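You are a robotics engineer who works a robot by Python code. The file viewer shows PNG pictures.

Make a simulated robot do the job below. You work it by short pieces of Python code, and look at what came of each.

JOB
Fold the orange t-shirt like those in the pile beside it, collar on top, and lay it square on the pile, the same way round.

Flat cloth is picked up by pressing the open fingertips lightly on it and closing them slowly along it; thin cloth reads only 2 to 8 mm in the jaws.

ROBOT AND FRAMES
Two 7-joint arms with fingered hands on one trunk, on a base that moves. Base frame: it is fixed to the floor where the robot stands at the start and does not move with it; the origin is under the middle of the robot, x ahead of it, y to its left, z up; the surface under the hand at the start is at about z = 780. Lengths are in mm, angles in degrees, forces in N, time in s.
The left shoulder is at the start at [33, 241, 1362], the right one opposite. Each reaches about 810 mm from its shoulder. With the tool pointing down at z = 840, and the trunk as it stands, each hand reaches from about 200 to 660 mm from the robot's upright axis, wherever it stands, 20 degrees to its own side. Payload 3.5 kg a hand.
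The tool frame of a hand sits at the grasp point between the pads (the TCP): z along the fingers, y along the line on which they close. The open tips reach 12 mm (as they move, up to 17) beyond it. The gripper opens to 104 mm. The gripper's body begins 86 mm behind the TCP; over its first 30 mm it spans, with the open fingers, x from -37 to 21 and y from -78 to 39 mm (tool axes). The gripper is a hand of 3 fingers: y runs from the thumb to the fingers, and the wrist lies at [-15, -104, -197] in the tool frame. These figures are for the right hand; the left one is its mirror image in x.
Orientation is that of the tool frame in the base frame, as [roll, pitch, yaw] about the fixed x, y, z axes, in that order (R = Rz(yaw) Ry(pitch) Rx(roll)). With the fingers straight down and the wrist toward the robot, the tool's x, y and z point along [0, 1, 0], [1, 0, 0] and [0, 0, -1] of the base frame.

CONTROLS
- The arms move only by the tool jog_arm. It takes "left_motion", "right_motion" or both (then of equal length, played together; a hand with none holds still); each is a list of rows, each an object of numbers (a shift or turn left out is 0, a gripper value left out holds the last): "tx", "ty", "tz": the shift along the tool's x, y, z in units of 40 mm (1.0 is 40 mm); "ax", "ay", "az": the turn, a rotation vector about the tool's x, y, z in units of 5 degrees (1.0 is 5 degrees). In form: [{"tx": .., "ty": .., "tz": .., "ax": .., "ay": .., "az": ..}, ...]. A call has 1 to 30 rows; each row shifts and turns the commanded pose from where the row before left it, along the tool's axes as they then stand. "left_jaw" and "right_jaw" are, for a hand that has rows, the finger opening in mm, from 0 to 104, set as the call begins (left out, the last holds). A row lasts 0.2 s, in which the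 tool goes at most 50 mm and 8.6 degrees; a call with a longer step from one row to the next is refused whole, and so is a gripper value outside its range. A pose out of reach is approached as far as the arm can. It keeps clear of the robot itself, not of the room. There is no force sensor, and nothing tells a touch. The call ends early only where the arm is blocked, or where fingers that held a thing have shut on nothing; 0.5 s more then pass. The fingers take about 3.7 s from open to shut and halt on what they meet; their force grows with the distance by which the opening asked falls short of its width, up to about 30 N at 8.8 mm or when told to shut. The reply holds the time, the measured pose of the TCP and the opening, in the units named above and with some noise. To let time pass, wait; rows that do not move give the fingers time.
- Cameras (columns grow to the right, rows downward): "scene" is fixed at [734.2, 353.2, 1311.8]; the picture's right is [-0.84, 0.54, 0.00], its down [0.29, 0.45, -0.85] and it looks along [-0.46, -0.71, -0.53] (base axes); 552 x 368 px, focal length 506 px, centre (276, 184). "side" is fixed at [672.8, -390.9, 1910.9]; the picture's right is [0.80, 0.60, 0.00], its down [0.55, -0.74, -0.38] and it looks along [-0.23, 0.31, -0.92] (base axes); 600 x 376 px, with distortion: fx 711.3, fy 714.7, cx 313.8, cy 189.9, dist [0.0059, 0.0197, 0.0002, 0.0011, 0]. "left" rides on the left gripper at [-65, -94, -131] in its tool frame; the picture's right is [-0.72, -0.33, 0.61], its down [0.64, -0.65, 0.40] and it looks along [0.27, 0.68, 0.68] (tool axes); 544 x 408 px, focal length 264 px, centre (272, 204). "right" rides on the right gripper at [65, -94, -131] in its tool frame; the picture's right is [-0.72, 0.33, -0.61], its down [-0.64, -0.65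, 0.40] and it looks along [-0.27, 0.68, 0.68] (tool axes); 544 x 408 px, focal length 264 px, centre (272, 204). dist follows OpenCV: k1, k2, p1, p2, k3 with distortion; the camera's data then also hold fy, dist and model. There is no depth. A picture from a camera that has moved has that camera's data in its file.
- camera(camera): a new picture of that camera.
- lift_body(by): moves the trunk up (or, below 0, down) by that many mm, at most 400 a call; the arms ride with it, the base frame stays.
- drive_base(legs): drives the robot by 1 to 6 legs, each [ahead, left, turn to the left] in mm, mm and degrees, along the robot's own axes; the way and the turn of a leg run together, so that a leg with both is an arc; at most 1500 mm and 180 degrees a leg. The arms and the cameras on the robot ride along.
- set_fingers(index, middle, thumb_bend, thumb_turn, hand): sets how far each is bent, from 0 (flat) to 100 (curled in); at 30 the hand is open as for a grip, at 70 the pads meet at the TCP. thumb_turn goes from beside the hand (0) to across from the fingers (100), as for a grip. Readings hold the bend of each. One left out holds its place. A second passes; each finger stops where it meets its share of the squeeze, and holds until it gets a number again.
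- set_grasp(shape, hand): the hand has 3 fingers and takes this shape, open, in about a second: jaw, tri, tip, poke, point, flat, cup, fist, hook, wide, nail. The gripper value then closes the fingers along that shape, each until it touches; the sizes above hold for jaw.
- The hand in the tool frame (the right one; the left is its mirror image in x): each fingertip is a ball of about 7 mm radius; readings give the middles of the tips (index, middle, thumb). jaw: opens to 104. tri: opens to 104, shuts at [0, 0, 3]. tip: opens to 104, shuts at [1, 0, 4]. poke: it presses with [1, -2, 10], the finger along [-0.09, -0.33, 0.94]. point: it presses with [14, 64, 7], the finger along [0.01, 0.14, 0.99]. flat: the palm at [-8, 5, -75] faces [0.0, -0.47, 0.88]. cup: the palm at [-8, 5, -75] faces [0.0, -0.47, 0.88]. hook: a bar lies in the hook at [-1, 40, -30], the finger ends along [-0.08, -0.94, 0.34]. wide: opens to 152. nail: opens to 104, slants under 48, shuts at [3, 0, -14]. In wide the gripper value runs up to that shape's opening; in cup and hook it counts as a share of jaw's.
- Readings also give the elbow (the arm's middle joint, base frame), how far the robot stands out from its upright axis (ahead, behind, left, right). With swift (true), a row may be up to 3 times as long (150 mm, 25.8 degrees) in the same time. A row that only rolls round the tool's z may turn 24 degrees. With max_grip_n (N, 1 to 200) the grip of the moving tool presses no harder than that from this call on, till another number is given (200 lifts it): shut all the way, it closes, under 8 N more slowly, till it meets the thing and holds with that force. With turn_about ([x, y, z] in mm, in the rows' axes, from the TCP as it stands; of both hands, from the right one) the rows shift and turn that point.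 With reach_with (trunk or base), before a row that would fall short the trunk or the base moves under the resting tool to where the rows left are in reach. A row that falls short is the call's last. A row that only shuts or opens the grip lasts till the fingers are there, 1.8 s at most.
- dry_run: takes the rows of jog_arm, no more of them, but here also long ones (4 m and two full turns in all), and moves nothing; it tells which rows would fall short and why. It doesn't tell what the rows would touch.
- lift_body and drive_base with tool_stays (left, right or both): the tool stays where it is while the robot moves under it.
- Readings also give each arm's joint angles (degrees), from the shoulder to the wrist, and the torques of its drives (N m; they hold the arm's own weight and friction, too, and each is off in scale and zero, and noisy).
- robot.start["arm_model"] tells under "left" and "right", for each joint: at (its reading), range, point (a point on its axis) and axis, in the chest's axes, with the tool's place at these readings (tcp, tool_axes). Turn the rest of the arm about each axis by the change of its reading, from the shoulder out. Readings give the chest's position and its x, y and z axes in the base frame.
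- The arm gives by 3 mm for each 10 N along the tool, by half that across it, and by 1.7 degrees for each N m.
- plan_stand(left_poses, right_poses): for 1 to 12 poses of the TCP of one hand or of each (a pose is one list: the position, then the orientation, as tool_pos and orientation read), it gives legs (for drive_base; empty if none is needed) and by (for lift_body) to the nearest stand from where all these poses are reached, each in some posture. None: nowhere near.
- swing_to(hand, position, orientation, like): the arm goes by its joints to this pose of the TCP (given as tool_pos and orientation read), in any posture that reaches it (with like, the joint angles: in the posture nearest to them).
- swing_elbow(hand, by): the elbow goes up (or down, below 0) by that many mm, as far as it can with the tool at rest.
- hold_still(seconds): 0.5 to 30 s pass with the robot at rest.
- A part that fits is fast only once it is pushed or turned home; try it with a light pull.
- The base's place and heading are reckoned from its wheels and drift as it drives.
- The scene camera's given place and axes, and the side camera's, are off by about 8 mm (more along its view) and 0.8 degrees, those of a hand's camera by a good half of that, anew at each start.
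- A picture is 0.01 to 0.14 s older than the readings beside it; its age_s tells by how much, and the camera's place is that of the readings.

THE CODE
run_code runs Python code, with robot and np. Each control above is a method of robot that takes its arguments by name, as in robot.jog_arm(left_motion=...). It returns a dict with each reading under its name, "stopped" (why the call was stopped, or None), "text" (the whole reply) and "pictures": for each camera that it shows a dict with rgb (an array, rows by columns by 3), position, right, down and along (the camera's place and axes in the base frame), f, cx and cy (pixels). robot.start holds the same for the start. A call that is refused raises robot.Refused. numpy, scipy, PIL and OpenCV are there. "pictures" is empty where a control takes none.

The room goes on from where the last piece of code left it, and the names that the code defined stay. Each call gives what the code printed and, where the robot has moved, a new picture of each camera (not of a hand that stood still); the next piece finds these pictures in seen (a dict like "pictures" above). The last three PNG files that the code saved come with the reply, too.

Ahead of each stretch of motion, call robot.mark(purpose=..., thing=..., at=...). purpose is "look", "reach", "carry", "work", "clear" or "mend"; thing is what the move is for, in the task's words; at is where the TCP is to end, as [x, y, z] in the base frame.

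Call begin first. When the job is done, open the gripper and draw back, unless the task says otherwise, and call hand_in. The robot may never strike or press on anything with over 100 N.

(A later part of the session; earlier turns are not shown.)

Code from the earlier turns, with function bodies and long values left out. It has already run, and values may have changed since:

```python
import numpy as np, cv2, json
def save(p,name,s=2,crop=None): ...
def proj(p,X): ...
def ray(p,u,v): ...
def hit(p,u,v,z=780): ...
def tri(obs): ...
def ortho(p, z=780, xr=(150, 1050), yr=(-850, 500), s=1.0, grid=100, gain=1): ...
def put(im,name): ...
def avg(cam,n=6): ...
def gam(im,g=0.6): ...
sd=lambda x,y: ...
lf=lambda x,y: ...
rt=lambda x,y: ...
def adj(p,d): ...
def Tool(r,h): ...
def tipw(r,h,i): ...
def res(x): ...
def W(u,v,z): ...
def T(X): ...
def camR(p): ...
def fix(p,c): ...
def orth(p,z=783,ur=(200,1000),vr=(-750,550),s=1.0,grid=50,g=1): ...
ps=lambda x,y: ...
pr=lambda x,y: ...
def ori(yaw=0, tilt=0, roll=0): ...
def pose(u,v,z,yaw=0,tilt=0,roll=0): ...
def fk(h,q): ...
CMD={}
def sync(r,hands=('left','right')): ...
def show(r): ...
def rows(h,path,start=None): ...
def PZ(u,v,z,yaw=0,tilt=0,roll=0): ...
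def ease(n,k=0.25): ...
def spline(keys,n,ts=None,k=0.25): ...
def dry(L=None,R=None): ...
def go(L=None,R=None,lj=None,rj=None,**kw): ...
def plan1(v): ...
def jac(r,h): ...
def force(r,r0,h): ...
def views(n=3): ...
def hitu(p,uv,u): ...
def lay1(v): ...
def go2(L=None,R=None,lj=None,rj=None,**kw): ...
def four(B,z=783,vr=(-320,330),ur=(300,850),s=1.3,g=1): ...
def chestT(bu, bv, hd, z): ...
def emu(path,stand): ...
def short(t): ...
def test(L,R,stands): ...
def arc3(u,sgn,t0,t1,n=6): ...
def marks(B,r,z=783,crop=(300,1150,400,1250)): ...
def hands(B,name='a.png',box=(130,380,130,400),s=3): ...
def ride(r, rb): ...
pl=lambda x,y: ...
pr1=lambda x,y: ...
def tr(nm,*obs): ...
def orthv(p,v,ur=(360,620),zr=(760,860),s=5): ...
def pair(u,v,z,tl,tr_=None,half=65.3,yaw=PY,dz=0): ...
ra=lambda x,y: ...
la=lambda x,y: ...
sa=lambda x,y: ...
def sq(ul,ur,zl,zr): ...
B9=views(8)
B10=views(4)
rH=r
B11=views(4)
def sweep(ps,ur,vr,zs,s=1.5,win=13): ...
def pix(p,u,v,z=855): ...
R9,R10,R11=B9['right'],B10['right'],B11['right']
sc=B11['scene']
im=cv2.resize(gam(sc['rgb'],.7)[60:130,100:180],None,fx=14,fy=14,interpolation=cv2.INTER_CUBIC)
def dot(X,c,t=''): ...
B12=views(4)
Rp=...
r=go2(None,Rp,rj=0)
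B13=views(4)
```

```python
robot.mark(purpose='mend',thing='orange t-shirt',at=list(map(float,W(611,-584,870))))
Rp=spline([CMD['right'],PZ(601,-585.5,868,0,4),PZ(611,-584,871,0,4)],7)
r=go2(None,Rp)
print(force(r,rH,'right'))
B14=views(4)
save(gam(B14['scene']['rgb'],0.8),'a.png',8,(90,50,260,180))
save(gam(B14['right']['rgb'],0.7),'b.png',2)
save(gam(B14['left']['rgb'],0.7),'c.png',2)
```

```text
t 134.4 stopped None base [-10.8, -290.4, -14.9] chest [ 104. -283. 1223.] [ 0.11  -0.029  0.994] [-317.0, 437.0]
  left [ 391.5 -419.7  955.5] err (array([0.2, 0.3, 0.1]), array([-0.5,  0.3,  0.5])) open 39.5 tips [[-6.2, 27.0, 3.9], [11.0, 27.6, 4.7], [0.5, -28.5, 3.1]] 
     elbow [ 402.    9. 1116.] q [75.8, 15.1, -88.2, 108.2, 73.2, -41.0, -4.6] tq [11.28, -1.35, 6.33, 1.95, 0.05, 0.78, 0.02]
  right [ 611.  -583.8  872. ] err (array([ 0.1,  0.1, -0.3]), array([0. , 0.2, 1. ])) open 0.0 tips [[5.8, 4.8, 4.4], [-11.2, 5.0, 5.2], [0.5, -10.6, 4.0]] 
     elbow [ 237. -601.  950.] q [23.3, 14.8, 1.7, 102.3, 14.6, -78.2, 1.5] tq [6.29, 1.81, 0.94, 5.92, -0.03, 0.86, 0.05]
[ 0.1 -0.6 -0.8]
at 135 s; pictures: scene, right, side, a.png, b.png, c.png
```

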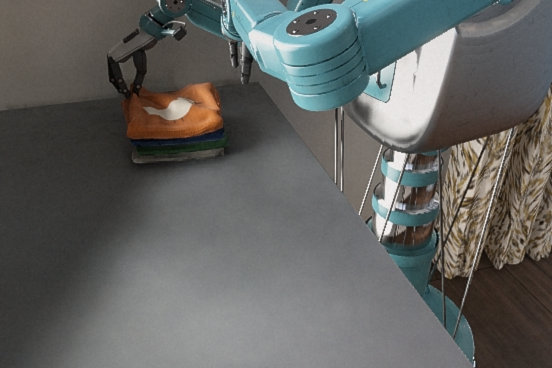

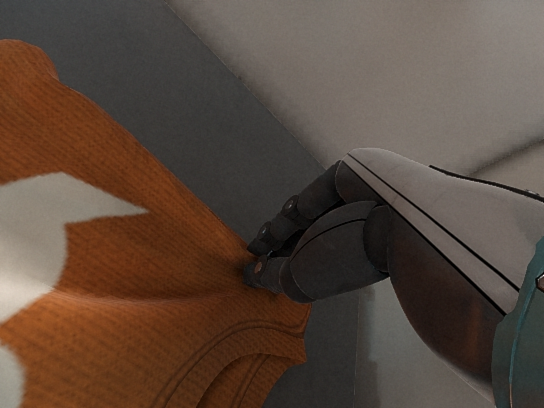

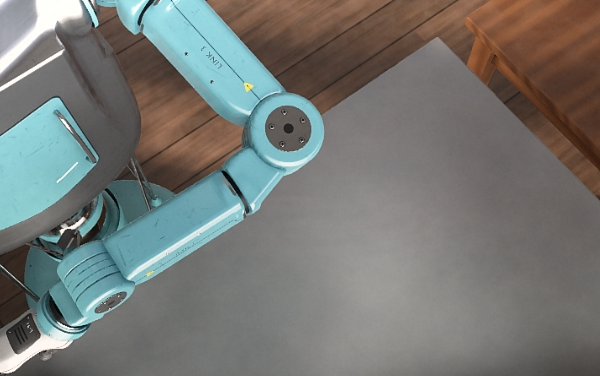

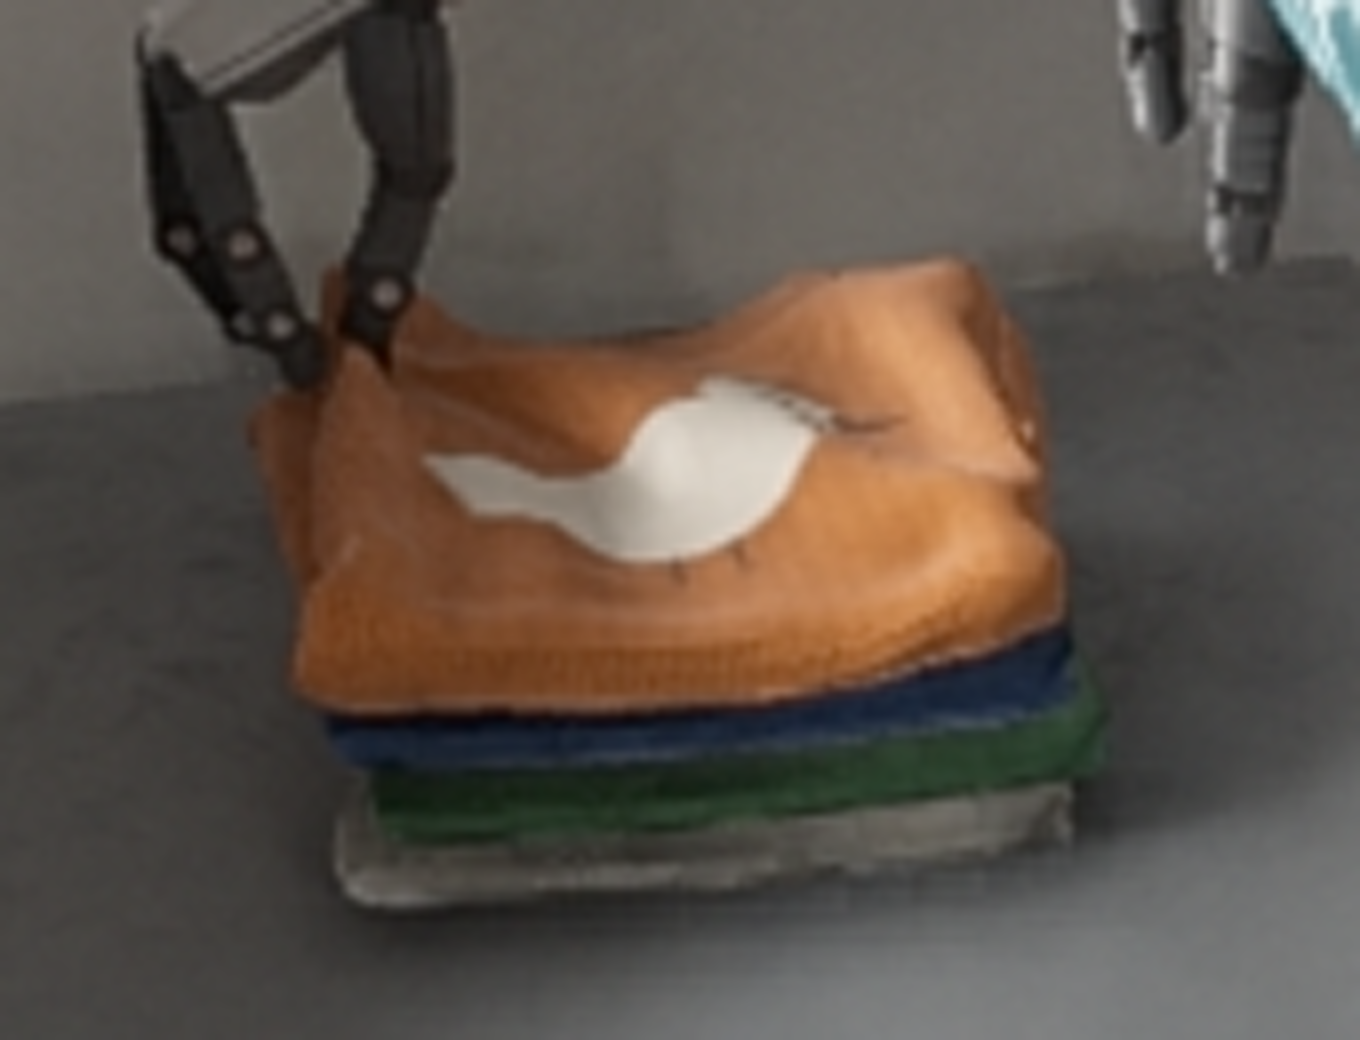

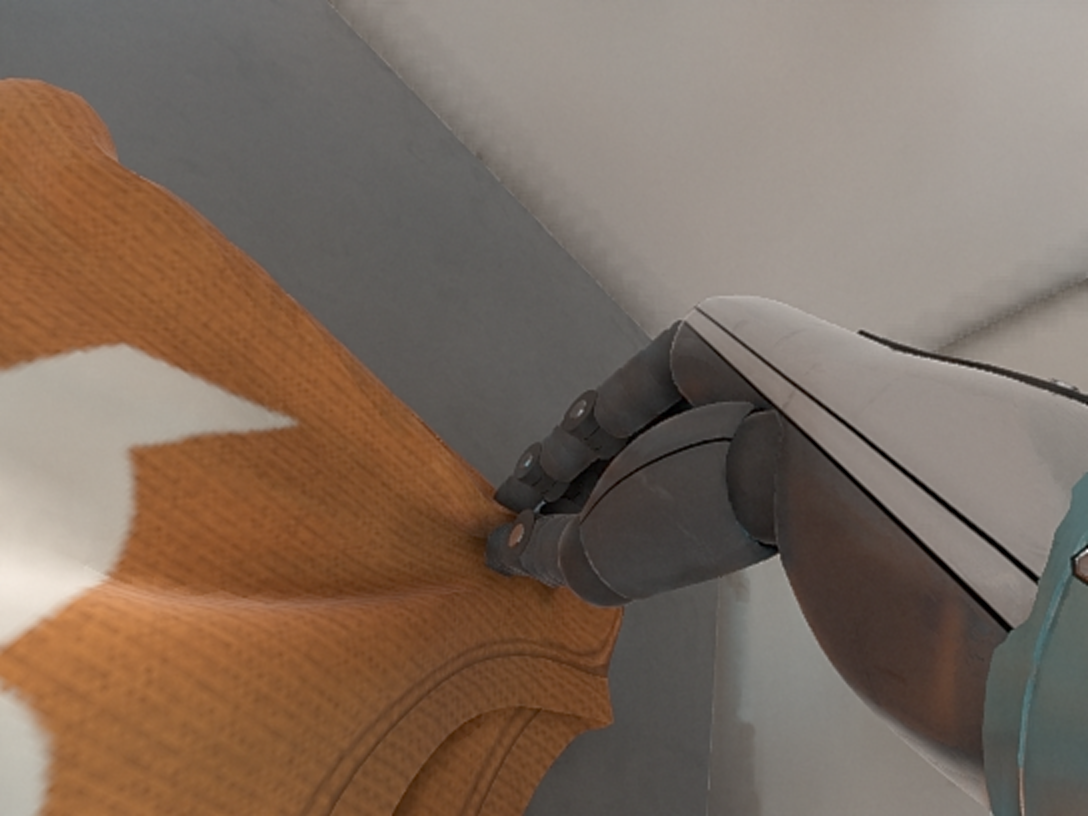

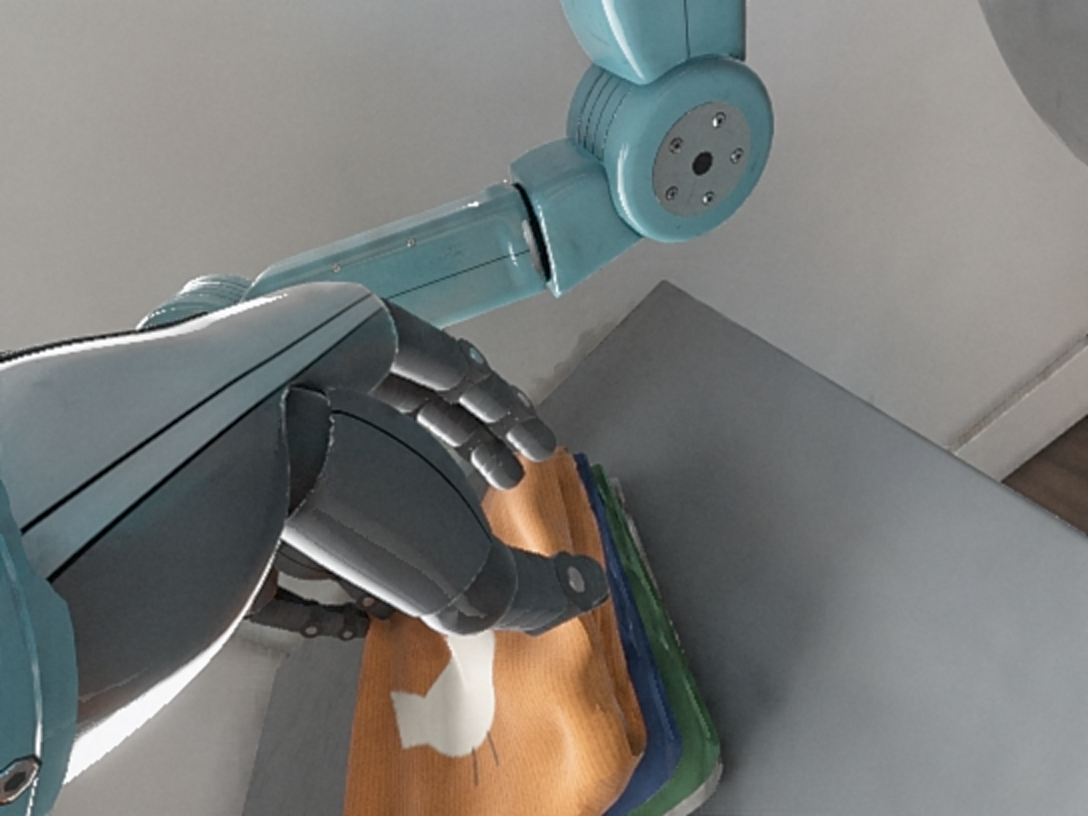

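```python
robot.mark(purpose='mend',thing='orange t-shirt',at=list(map(float,W(615,-575,866))))
Rp=spline([CMD['right'],PZ(614,-579,871,4,6),PZ(615,-575,867,8,8)],6)
r=go2(None,Rp)
print(force(r,rH,'right'))
B15=views(4)
save(gam(B15['scene']['rgb'],0.8),'a.png',8,(90,50,260,180))
save(gam(B15['right']['rgb'],0.7),'b.png',2)
save(gam(B15['left']['rgb'],0.7),'c.png',5,(150,200,380,408))
```

```text
t 136.0 stopped None base [-10.8, -290.4, -14.9] chest [ 104. -284. 1223.] [ 0.11  -0.029  0.994] [-317.0, 437.0]
  left [ 391.5 -419.8  955.4] err (array([0.2, 0.3, 0.1]), array([-0.5,  0.2,  0.4])) open 39.5 tips [[-6.2, 27.0, 3.9], [11.0, 27.6, 4.7], [0.5, -28.5, 3.1]] 
     elbow [ 402.    9. 1116.] q [75.8, 15.1, -88.2, 108.1, 73.2, -41.0, -4.6] tq [11.13, -1.07, 6.23, 1.96, 0.05, 0.71, 0.04]
  right [ 614.7 -574.7  868. ] err (array([-0.1,  0.2,  0. ]), array([-0.3,  0.3,  1. ])) open 0.0 tips [[5.8, 4.8, 4.4], [-11.2, 5.0, 5.2], [0.5, -10.6, 4.0]] 
     elbow [ 226. -610.  949.] q [21.1, 16.5, 1.8, 101.9, 21.9, -71.7, -5.5] tq [5.72, 2.72, 1.27, 6.08, 0.24, 0.9, 0.04]
[ 2.8  0.5 -1.8]
at 136 s; pictures: scene, right, side, a.png, b.png, c.png
```

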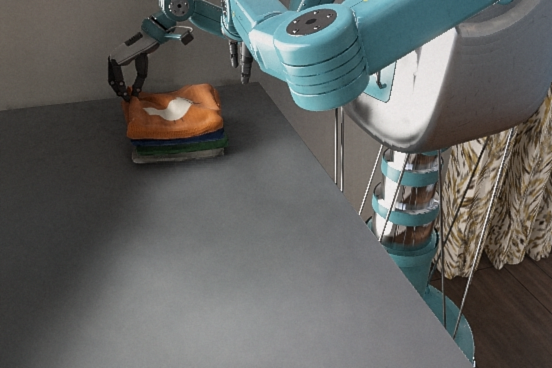

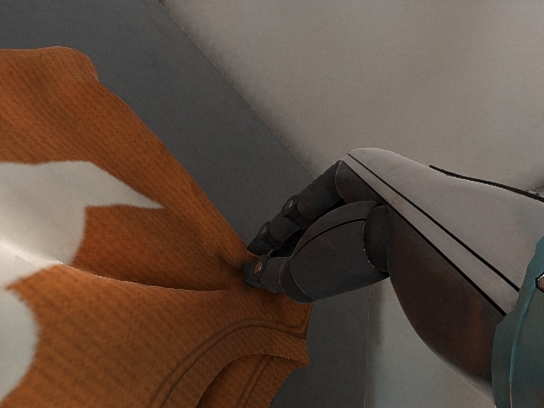

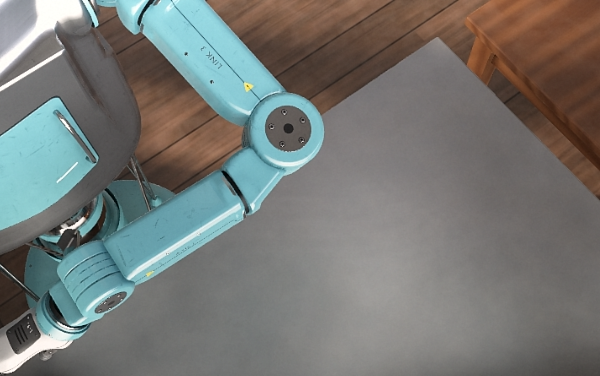

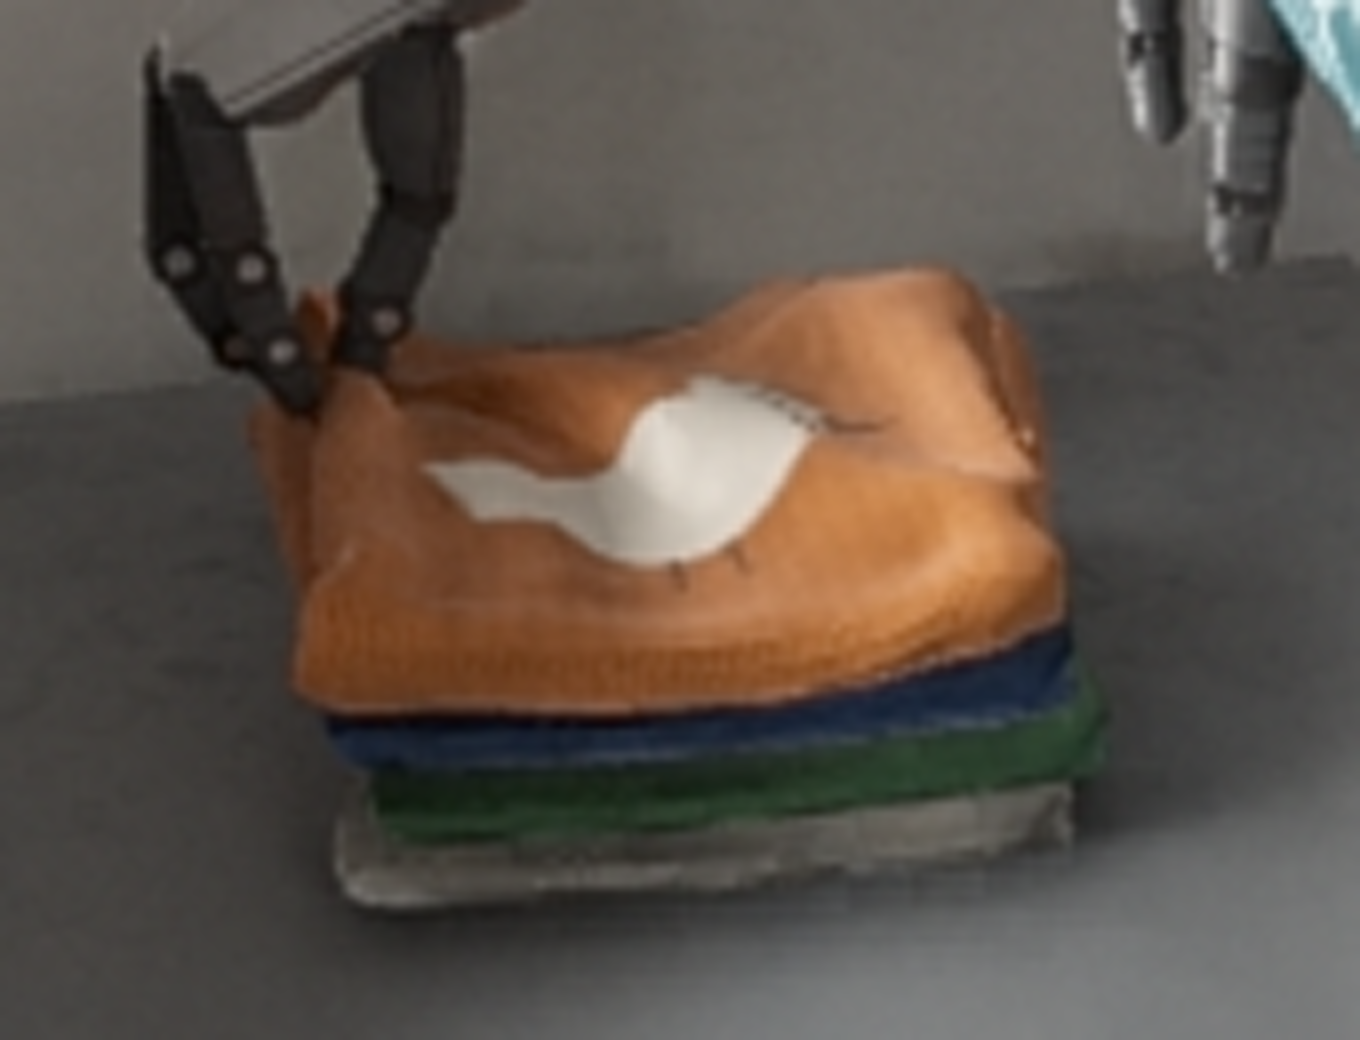

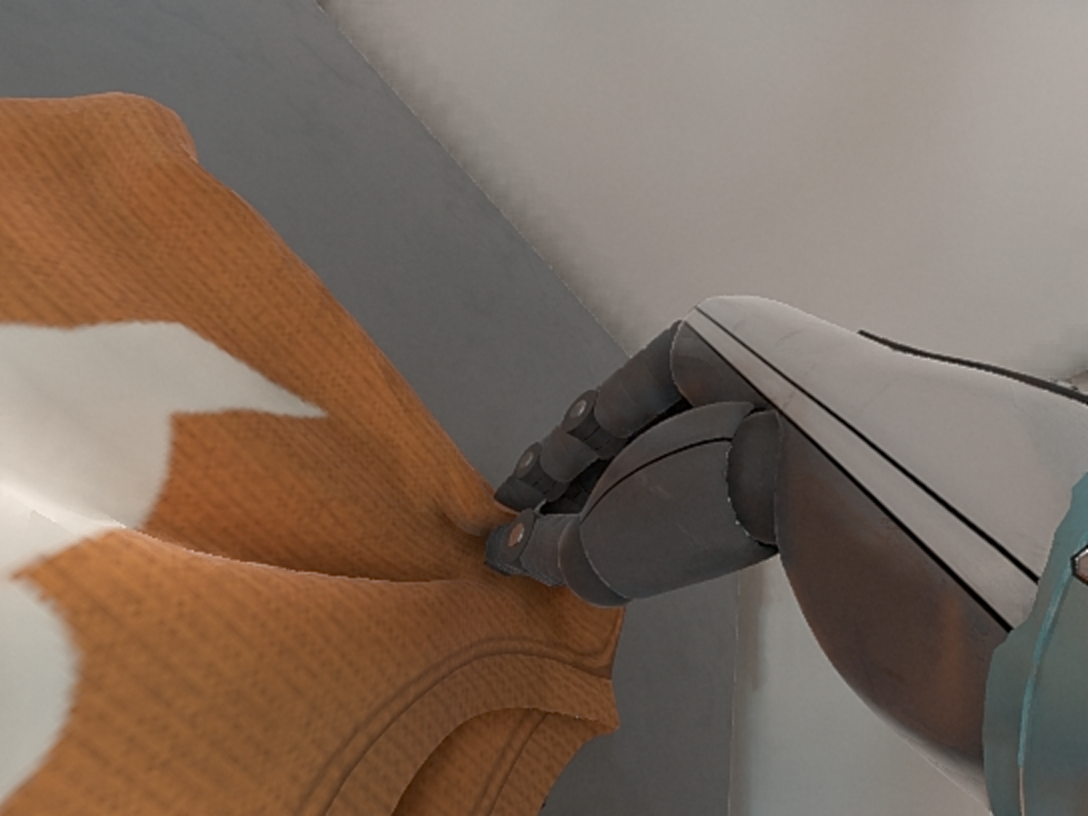

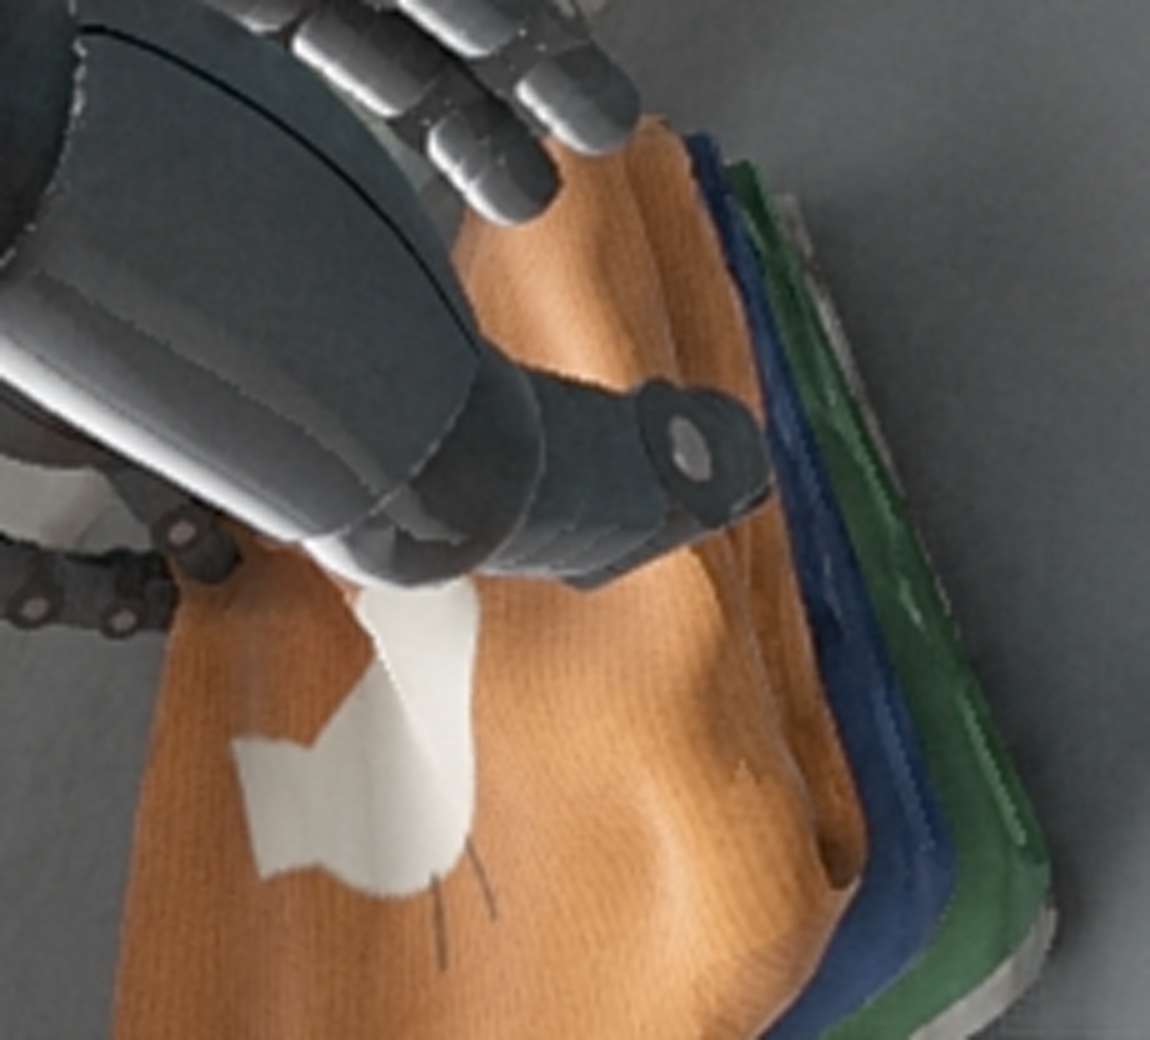

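```python
robot.mark(purpose='mend',thing='orange t-shirt',at=list(map(float,W(611,-591,866))))
Rp=spline([CMD['right'],PZ(613,-584,869,2,9),PZ(611,-591,866,-3,10)],6)
r=go2(None,Rp)
print(force(r,rH,'right'))
B16=views(4)
save(gam(B16['scene']['rgb'],0.8),'a.png',8,(90,50,260,180))
save(gam(B16['right']['rgb'],0.7),'b.png',2)
save(gam(B16['left']['rgb'],0.7),'c.png',5,(150,200,380,408))
```

```text
t 137.8 stopped None base [-10.8, -290.4, -14.9] chest [ 104. -283. 1223.] [ 0.11  -0.029  0.994] [-317.0, 437.0]
  left [ 391.5 -419.7  955.4] err (array([0.2, 0.3, 0.1]), array([-0.5,  0.3,  0.4])) open 39.5 tips [[-6.2, 27.0, 3.9], [11.0, 27.6, 4.7], [0.5, -28.5, 3.1]] 
     elbow [ 402.    9. 1116.] q [75.8, 15.1, -88.2, 108.1, 73.2, -41.0, -4.6] tq [11.38, -1.33, 6.0, 2.03, 0.08, 0.82, 0.05]
  right [ 611.6 -591.   867. ] err (array([-0.2, -0. , -0.3]), array([ 0.6, -0. ,  1. ])) open 0.0 tips [[5.8, 4.8, 4.4], [-11.2, 5.0, 5.2], [0.5, -10.6, 4.0]] 
     elbow [ 213. -594.  940.] q [18.4, 13.2, 3.5, 105.0, 11.2, -70.2, 2.9] tq [5.64, 2.84, 1.19, 6.04, -0.04, 0.82, 0.04]
[ 2.9  0.6 -1.7]
at 140 s; pictures: scene, right, side, a.png, b.png, c.png
```

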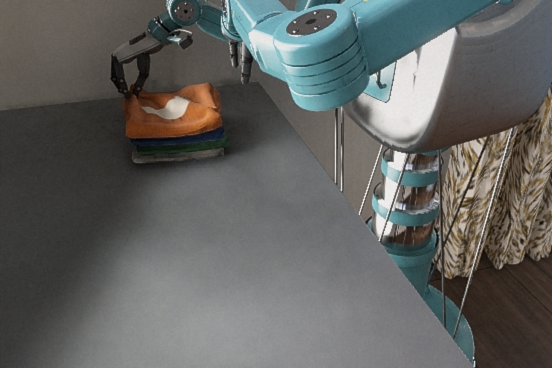

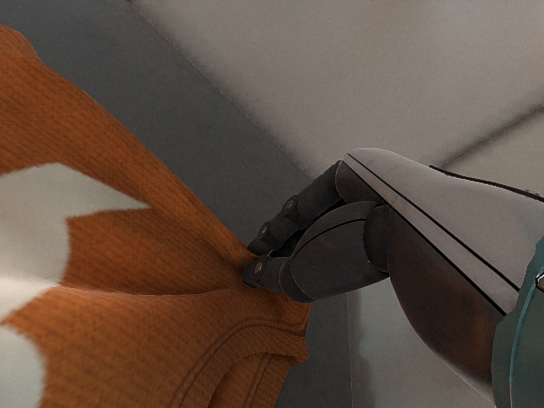

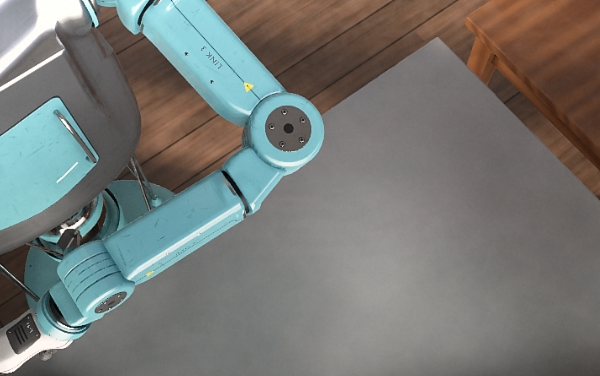

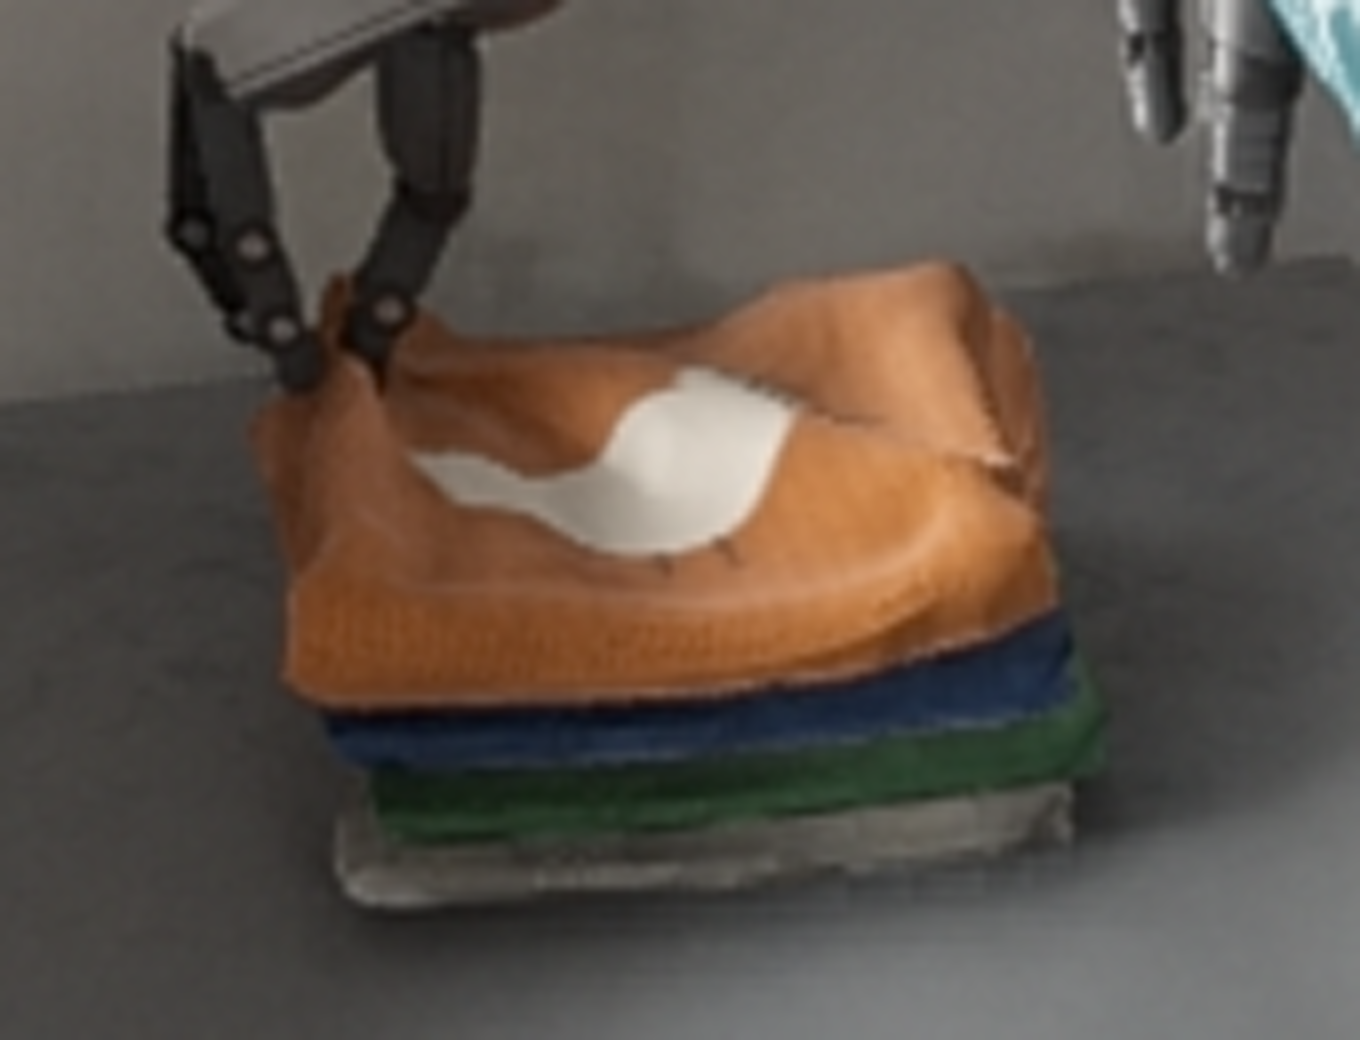

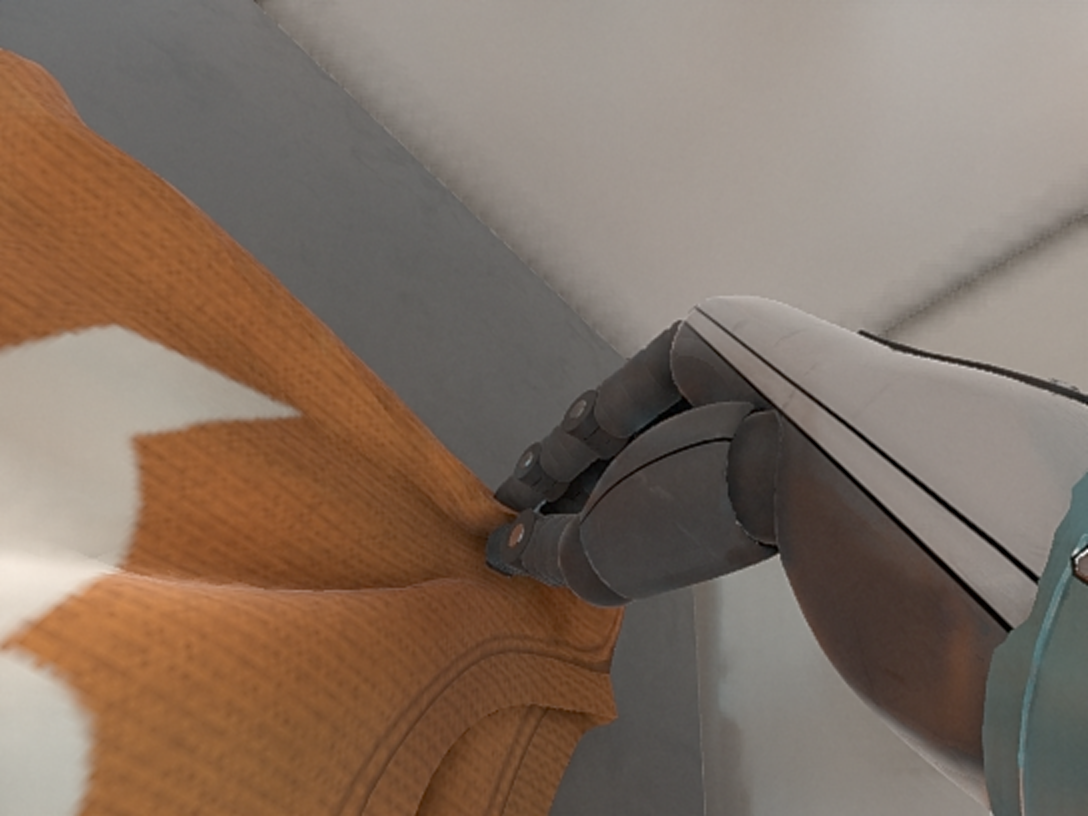

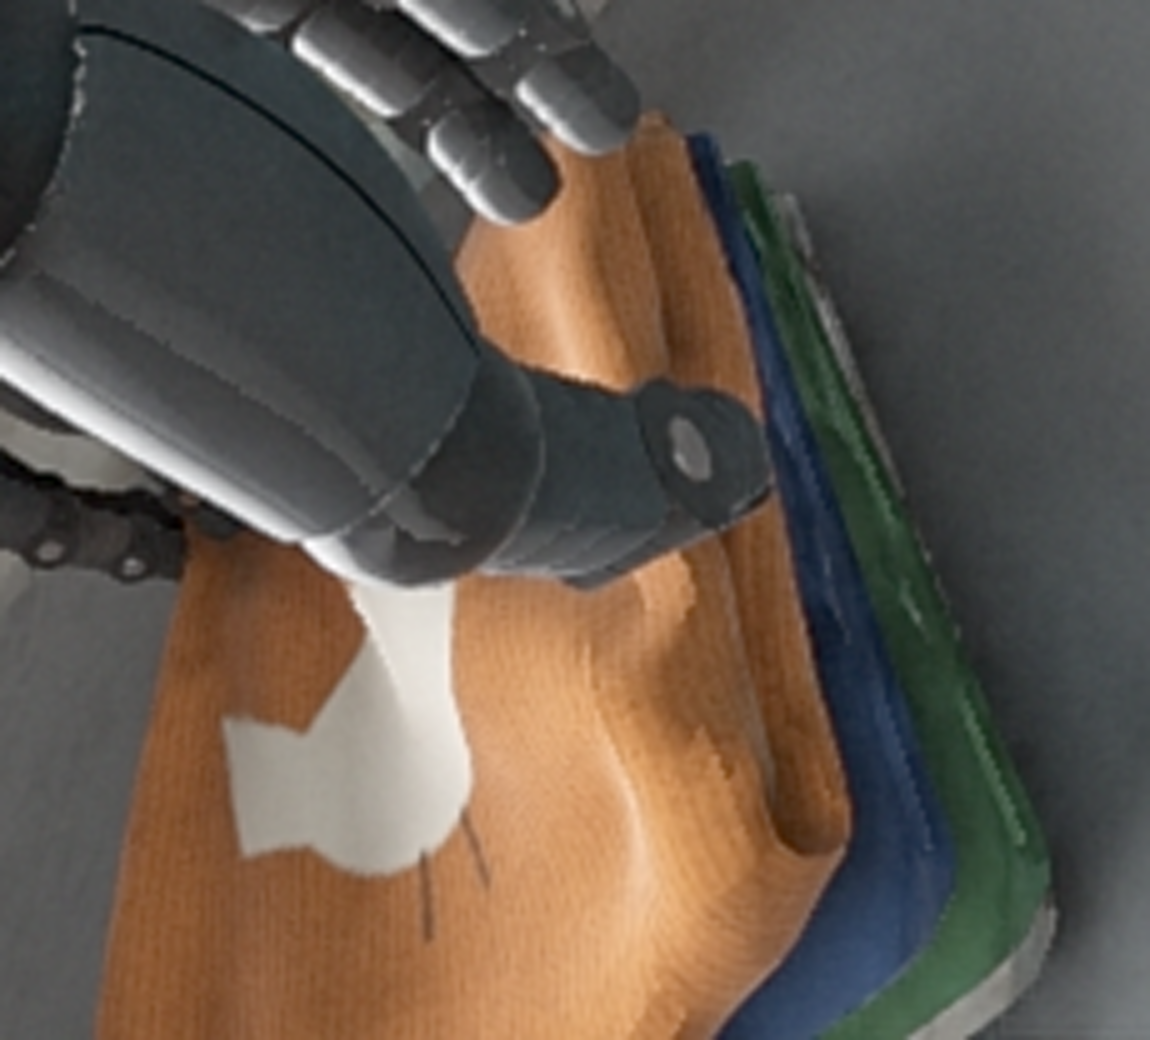

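```python
robot.mark(purpose='clear',thing='orange t-shirt',at=list(map(float,W(606,-584,900))))
Rp=[PZ(610,-590,866,-3,10),PZ(609,-589,866,-2,10),PZ(608,-588,866,-2,10),PZ(607,-587,867,-1,10),PZ(607,-587,869,0,10)]+spline([PZ(607,-587,869,0,10),PZ(606,-584,900,0,6)],5)
r=go2(None,Rp,rj=30)
B17=views(4)
save(gam(B17['scene']['rgb'],0.8),'a.png',8,(90,50,260,180))
save(gam(B17['right']['rgb'],0.7),'b.png',2)
save(gam(B17['left']['rgb'],0.7),'c.png',5,(150,200,380,408))
```

```text
t 142.0 stopped None base [-10.8, -290.4, -14.9] chest [ 104. -283. 1223.] [ 0.11  -0.029  0.994] [-317.0, 437.0]
  left [ 391.7 -419.8  955.4] err (array([0.2, 0.3, 0.1]), array([-0.3,  0.2,  0.4])) open 39.5 tips [[-6.2, 27.0, 3.9], [11.0, 27.6, 4.7], [0.5, -28.5, 3.1]] 
     elbow [ 402.    9. 1116.] q [75.8, 15.1, -88.2, 108.1, 73.2, -41.0, -4.6] tq [11.32, -1.37, 6.04, 1.96, 0.06, 0.78, 0.04]
  right [ 606.2 -584.4  900.7] err (array([ 0.1,  0. , -0.1]), array([ 0.2, -0.4,  0.7])) open 31.5 tips [[6.1, 22.4, 4.6], [-11.3, 21.7, 4.0], [0.0, -23.3, 2.7]] 
     elbow [ 237. -604.  951.] q [23.4, 15.3, 2.5, 107.6, 14.9, -81.6, 2.4] tq [6.01, 2.68, 0.93, 6.4, 0.08, 0.71, 0.07]
at 142 s; pictures: scene, right, side, a.png, b.png, c.png
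```

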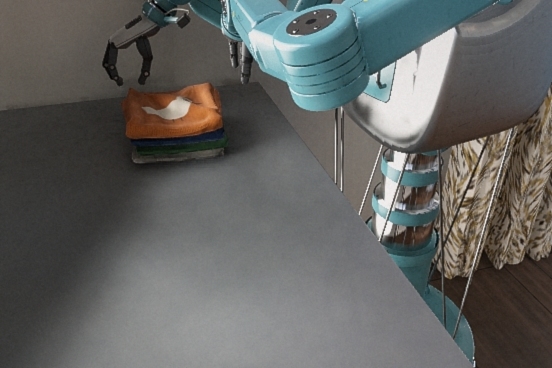

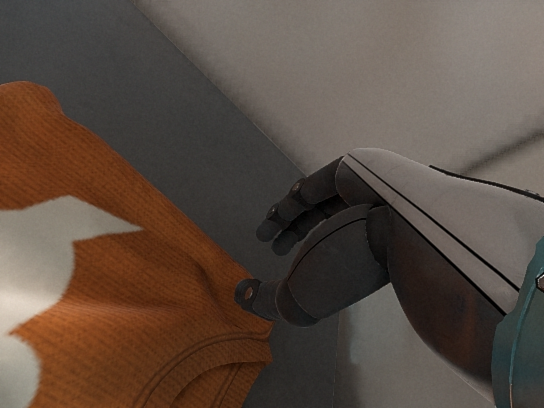

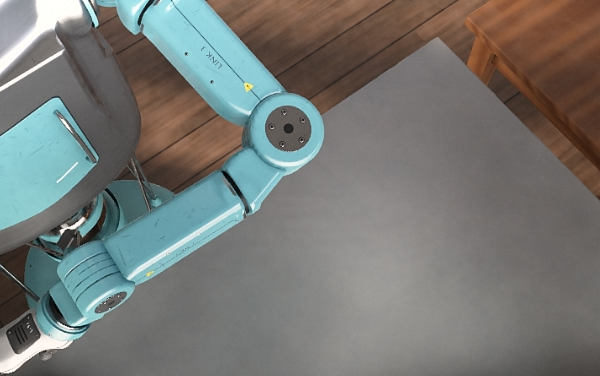

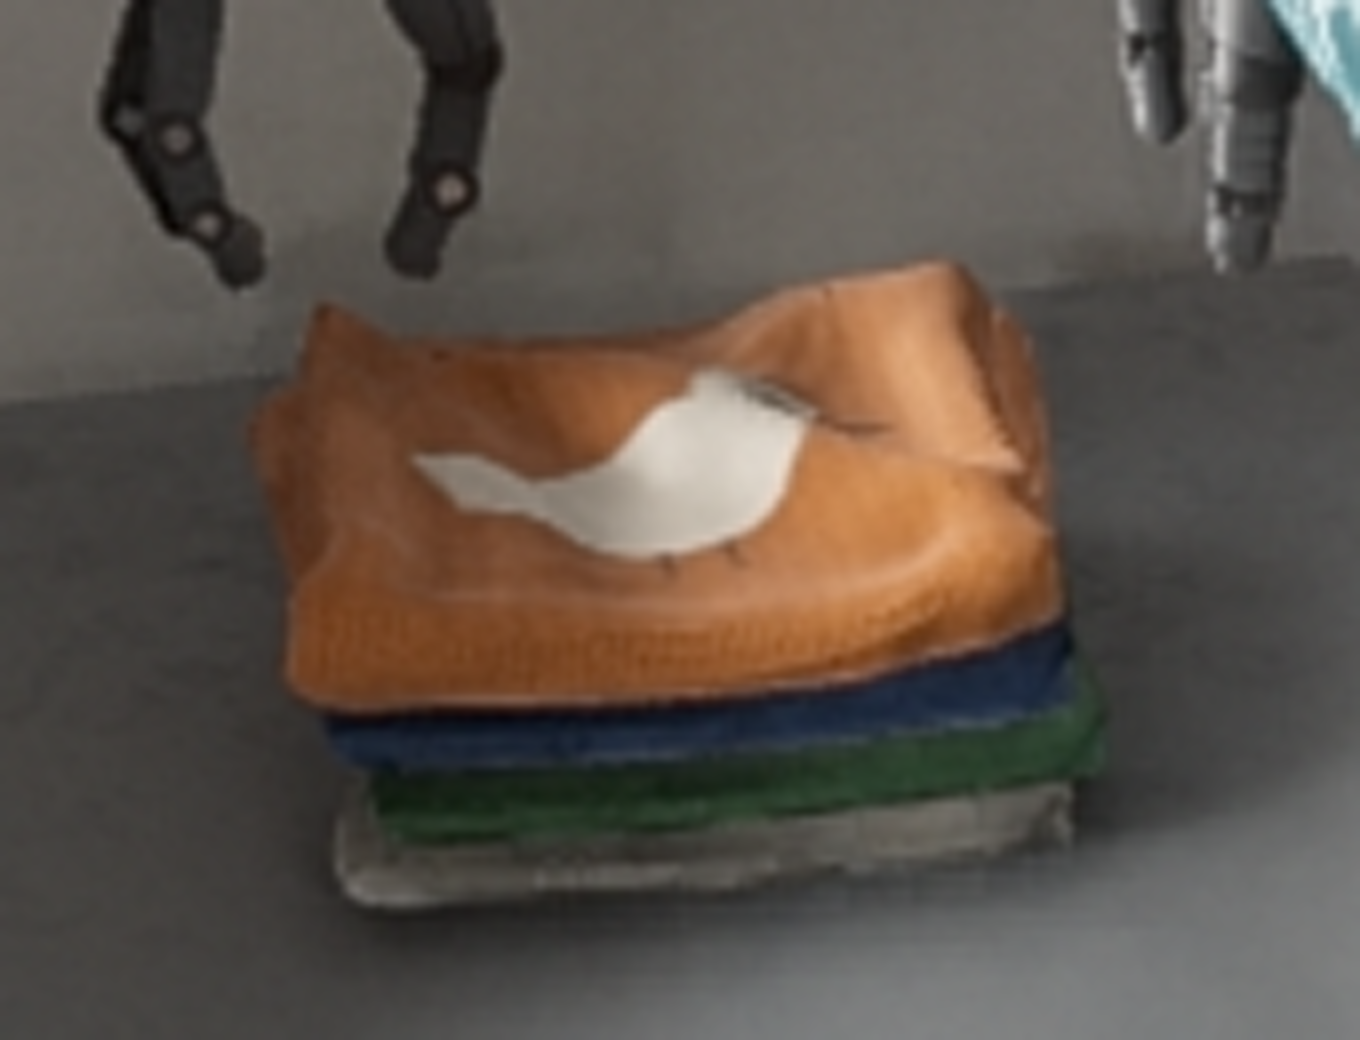

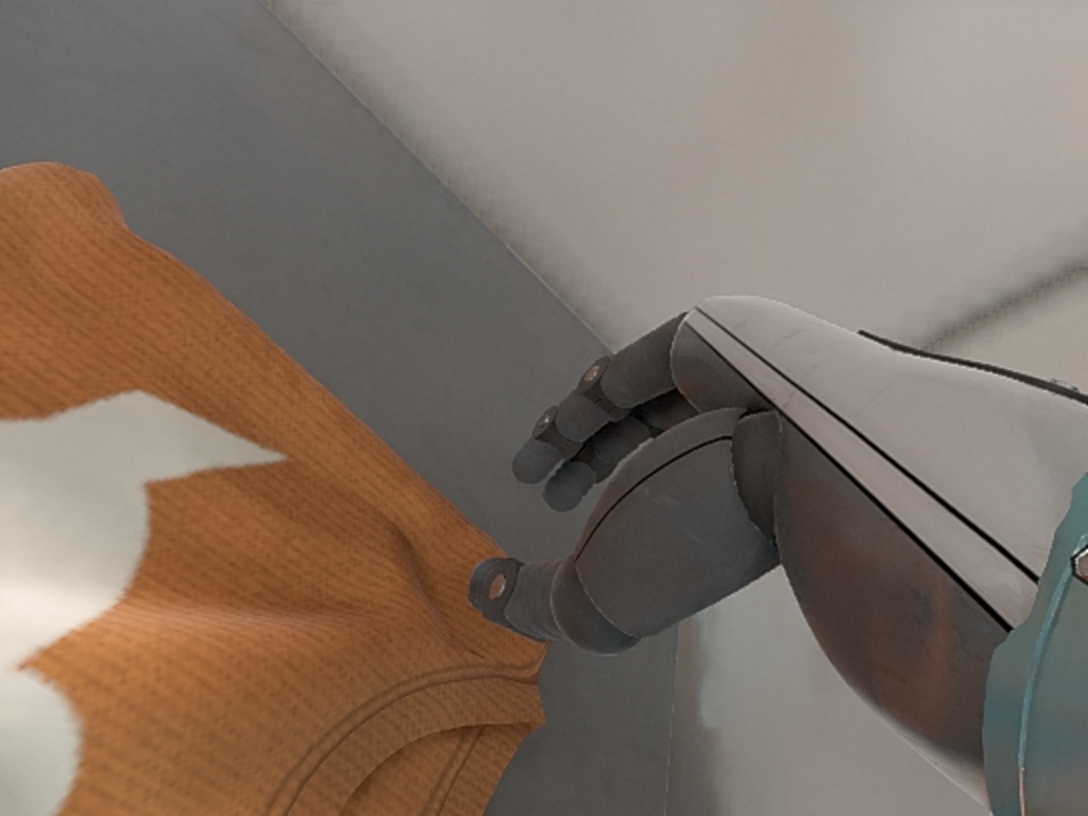

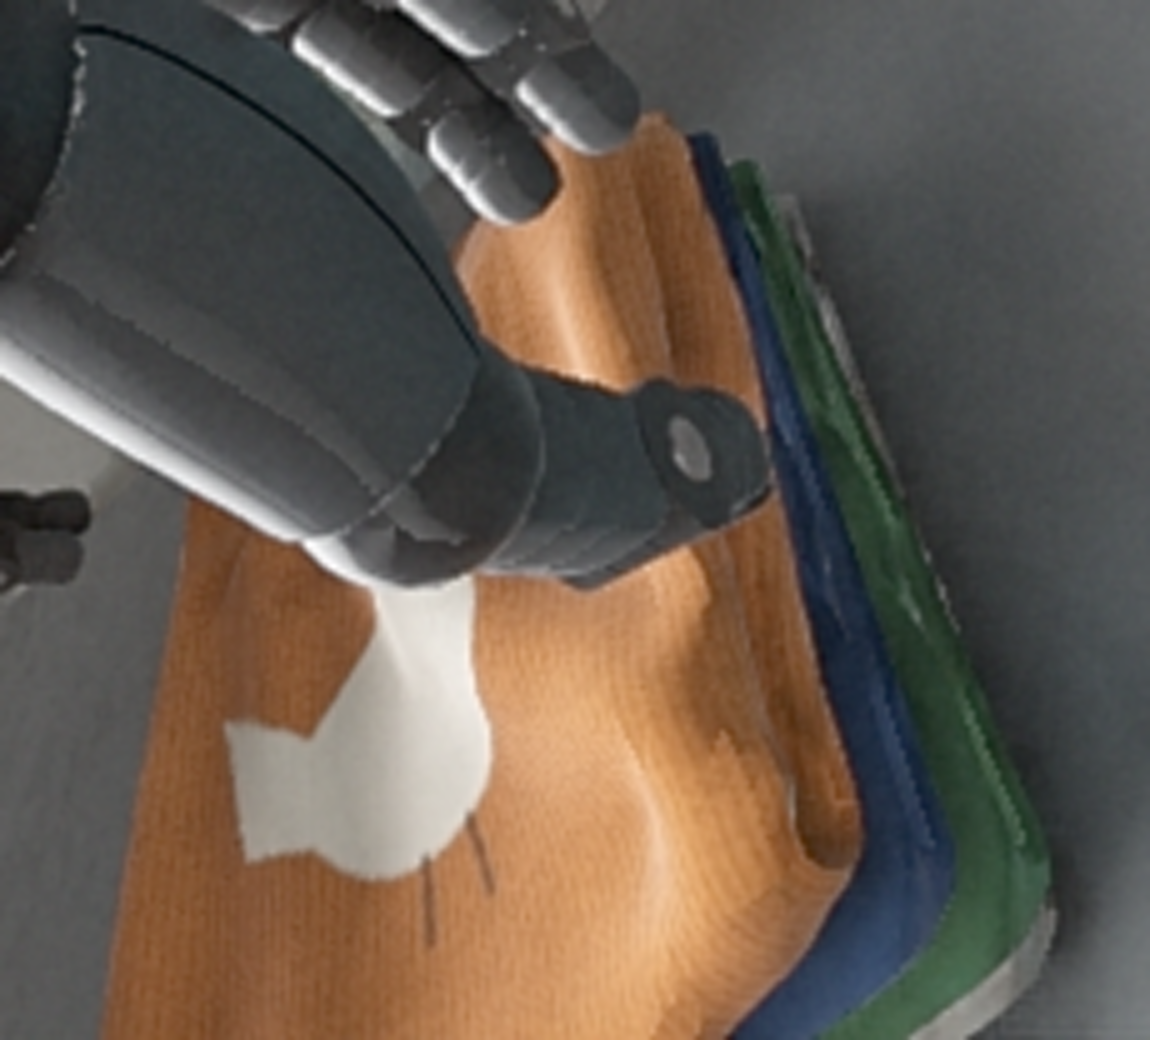

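```python
R17,S17,L17=B17['right'],B17['scene'],B17['left']
# scene offset from fingertips
r17=r
for i in range(3): print(((proj(S17,tipw(r17,'right',i))-[90,50])*8).round(0))
sx=lambda x,y:(S17,(x+12.5)/8+90,(y-21)/8+50)
lx=lambda x,y:(L17,x/5+150,y/5+200)
tr('tail',(R17,287/2,457/2),sx(413,459))
tr('tail LR',(R17,287/2,457/2),lx(228,722))
tr('tail2 LR',(R17,137/2,391/2),lx(246,861))
tr('tailnotch LR',(R17,148/2,482/2),lx(311,739))
tr('neck',(R17,20/2,665/2),sx(692,392))
tr('leg1',lx(426,858),sx(667,555));tr('leg2',lx(469,813),sx(729,543))
tr('beak',(L17,0,0),sx(886,428)) if 0 else None
def campic(h,pose,ref,rr):
    p0,R0=Tool(rr,h);p,R=pose;q=dict(ref);M=R@R0.T
    q['position']=p+M@(np.array(ref['position'])-p0)
    for k in('right','down','along'): q[k]=M@np.array(ref[k])
    return q
C=[W(u,v,z) for u,v,z in((630,-390,860),(630,-640,860),(415,-640,860),(415,-390,860))]
for pose in [PZ(450,-500,1040,0,-10),PZ(480,-500,1040,0,-15),PZ(500,-480,1060,20,-20),PZ(520,-480,1060,30,-25),PZ(460,-520,1020,15,-10)]:
    q=campic('right',pose,R17,r17);print('R',T(pose[0]).round(0),T(q['position']).round(0),[tuple(proj(q,c).round(0).astype(int).tolist()) for c in C])
for pose in [PZ(420,-260,1000,-70,0),PZ(450,-300,1020,-80,-10),PZ(400,-250,1000,-80,0),PZ(400,-330,1000,-95,-10)]:
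    q=campic('left',pose,L17,r17);print('L',T(pose[0]).round(0),T(q['position']).round(0),[tuple(proj(q,c).round(0).astype(int).tolist()) for c in C])
```

```text
[251. 245.]
[250. 221.]
[422. 229.]
tail [ 594.2 -511.9  865.9] [1.8, 1.8]
tail LR [ 595.6 -512.4  866.6] [0.2, 0.2]
tail2 LR [ 584.6 -471.2  868.2] [0.6, 0.6]
tailnotch LR [ 567.4 -490.8  863.7] [0.1, 0.1]
neck [ 519.9 -503.1  878.3] [1.3, 1.3]
leg1 [ 535.8 -445.2  860. ] [1.4, 1.4]
leg2 [ 520.1 -444.7  861.8] [1.9, 1.9]
R [ 450. -500. 1040.] [ 383. -432. 1189.] [(200, 131), (315, 236), (258, 369), (75, 249)]
R [ 480. -500. 1040.] [ 426. -432. 1194.] [(197, 132), (318, 242), (250, 380), (64, 262)]
R [ 500. -480. 1060.] [ 439. -430. 1218.] [(241, 159), (320, 295), (206, 410), (89, 236)]
R [ 520. -480. 1060.] [ 463. -434. 1221.] [(254, 163), (310, 315), (171, 407), (91, 212)]
R [ 460. -520. 1020.] [ 378. -472. 1169.] [(227, 132), (323, 265), (226, 396), (71, 209)]
L [ 420. -260. 1000.] [ 326. -189. 1135.] [(222, 241), (226, 138), (309, 78), (338, 187)]
L [ 450. -300. 1020.] [ 374. -238. 1170.] [(223, 266), (197, 153), (280, 81), (344, 193)]
L [ 400. -250. 1000.] [ 320. -164. 1135.] [(205, 266), (200, 168), (271, 105), (308, 198)]
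L [ 400. -330. 1000.] [ 343. -251. 1150.] [(198, 343), (155, 221), (225, 137), (305, 239)]
at 142 s; pictures: none, as the robot has not moved
```

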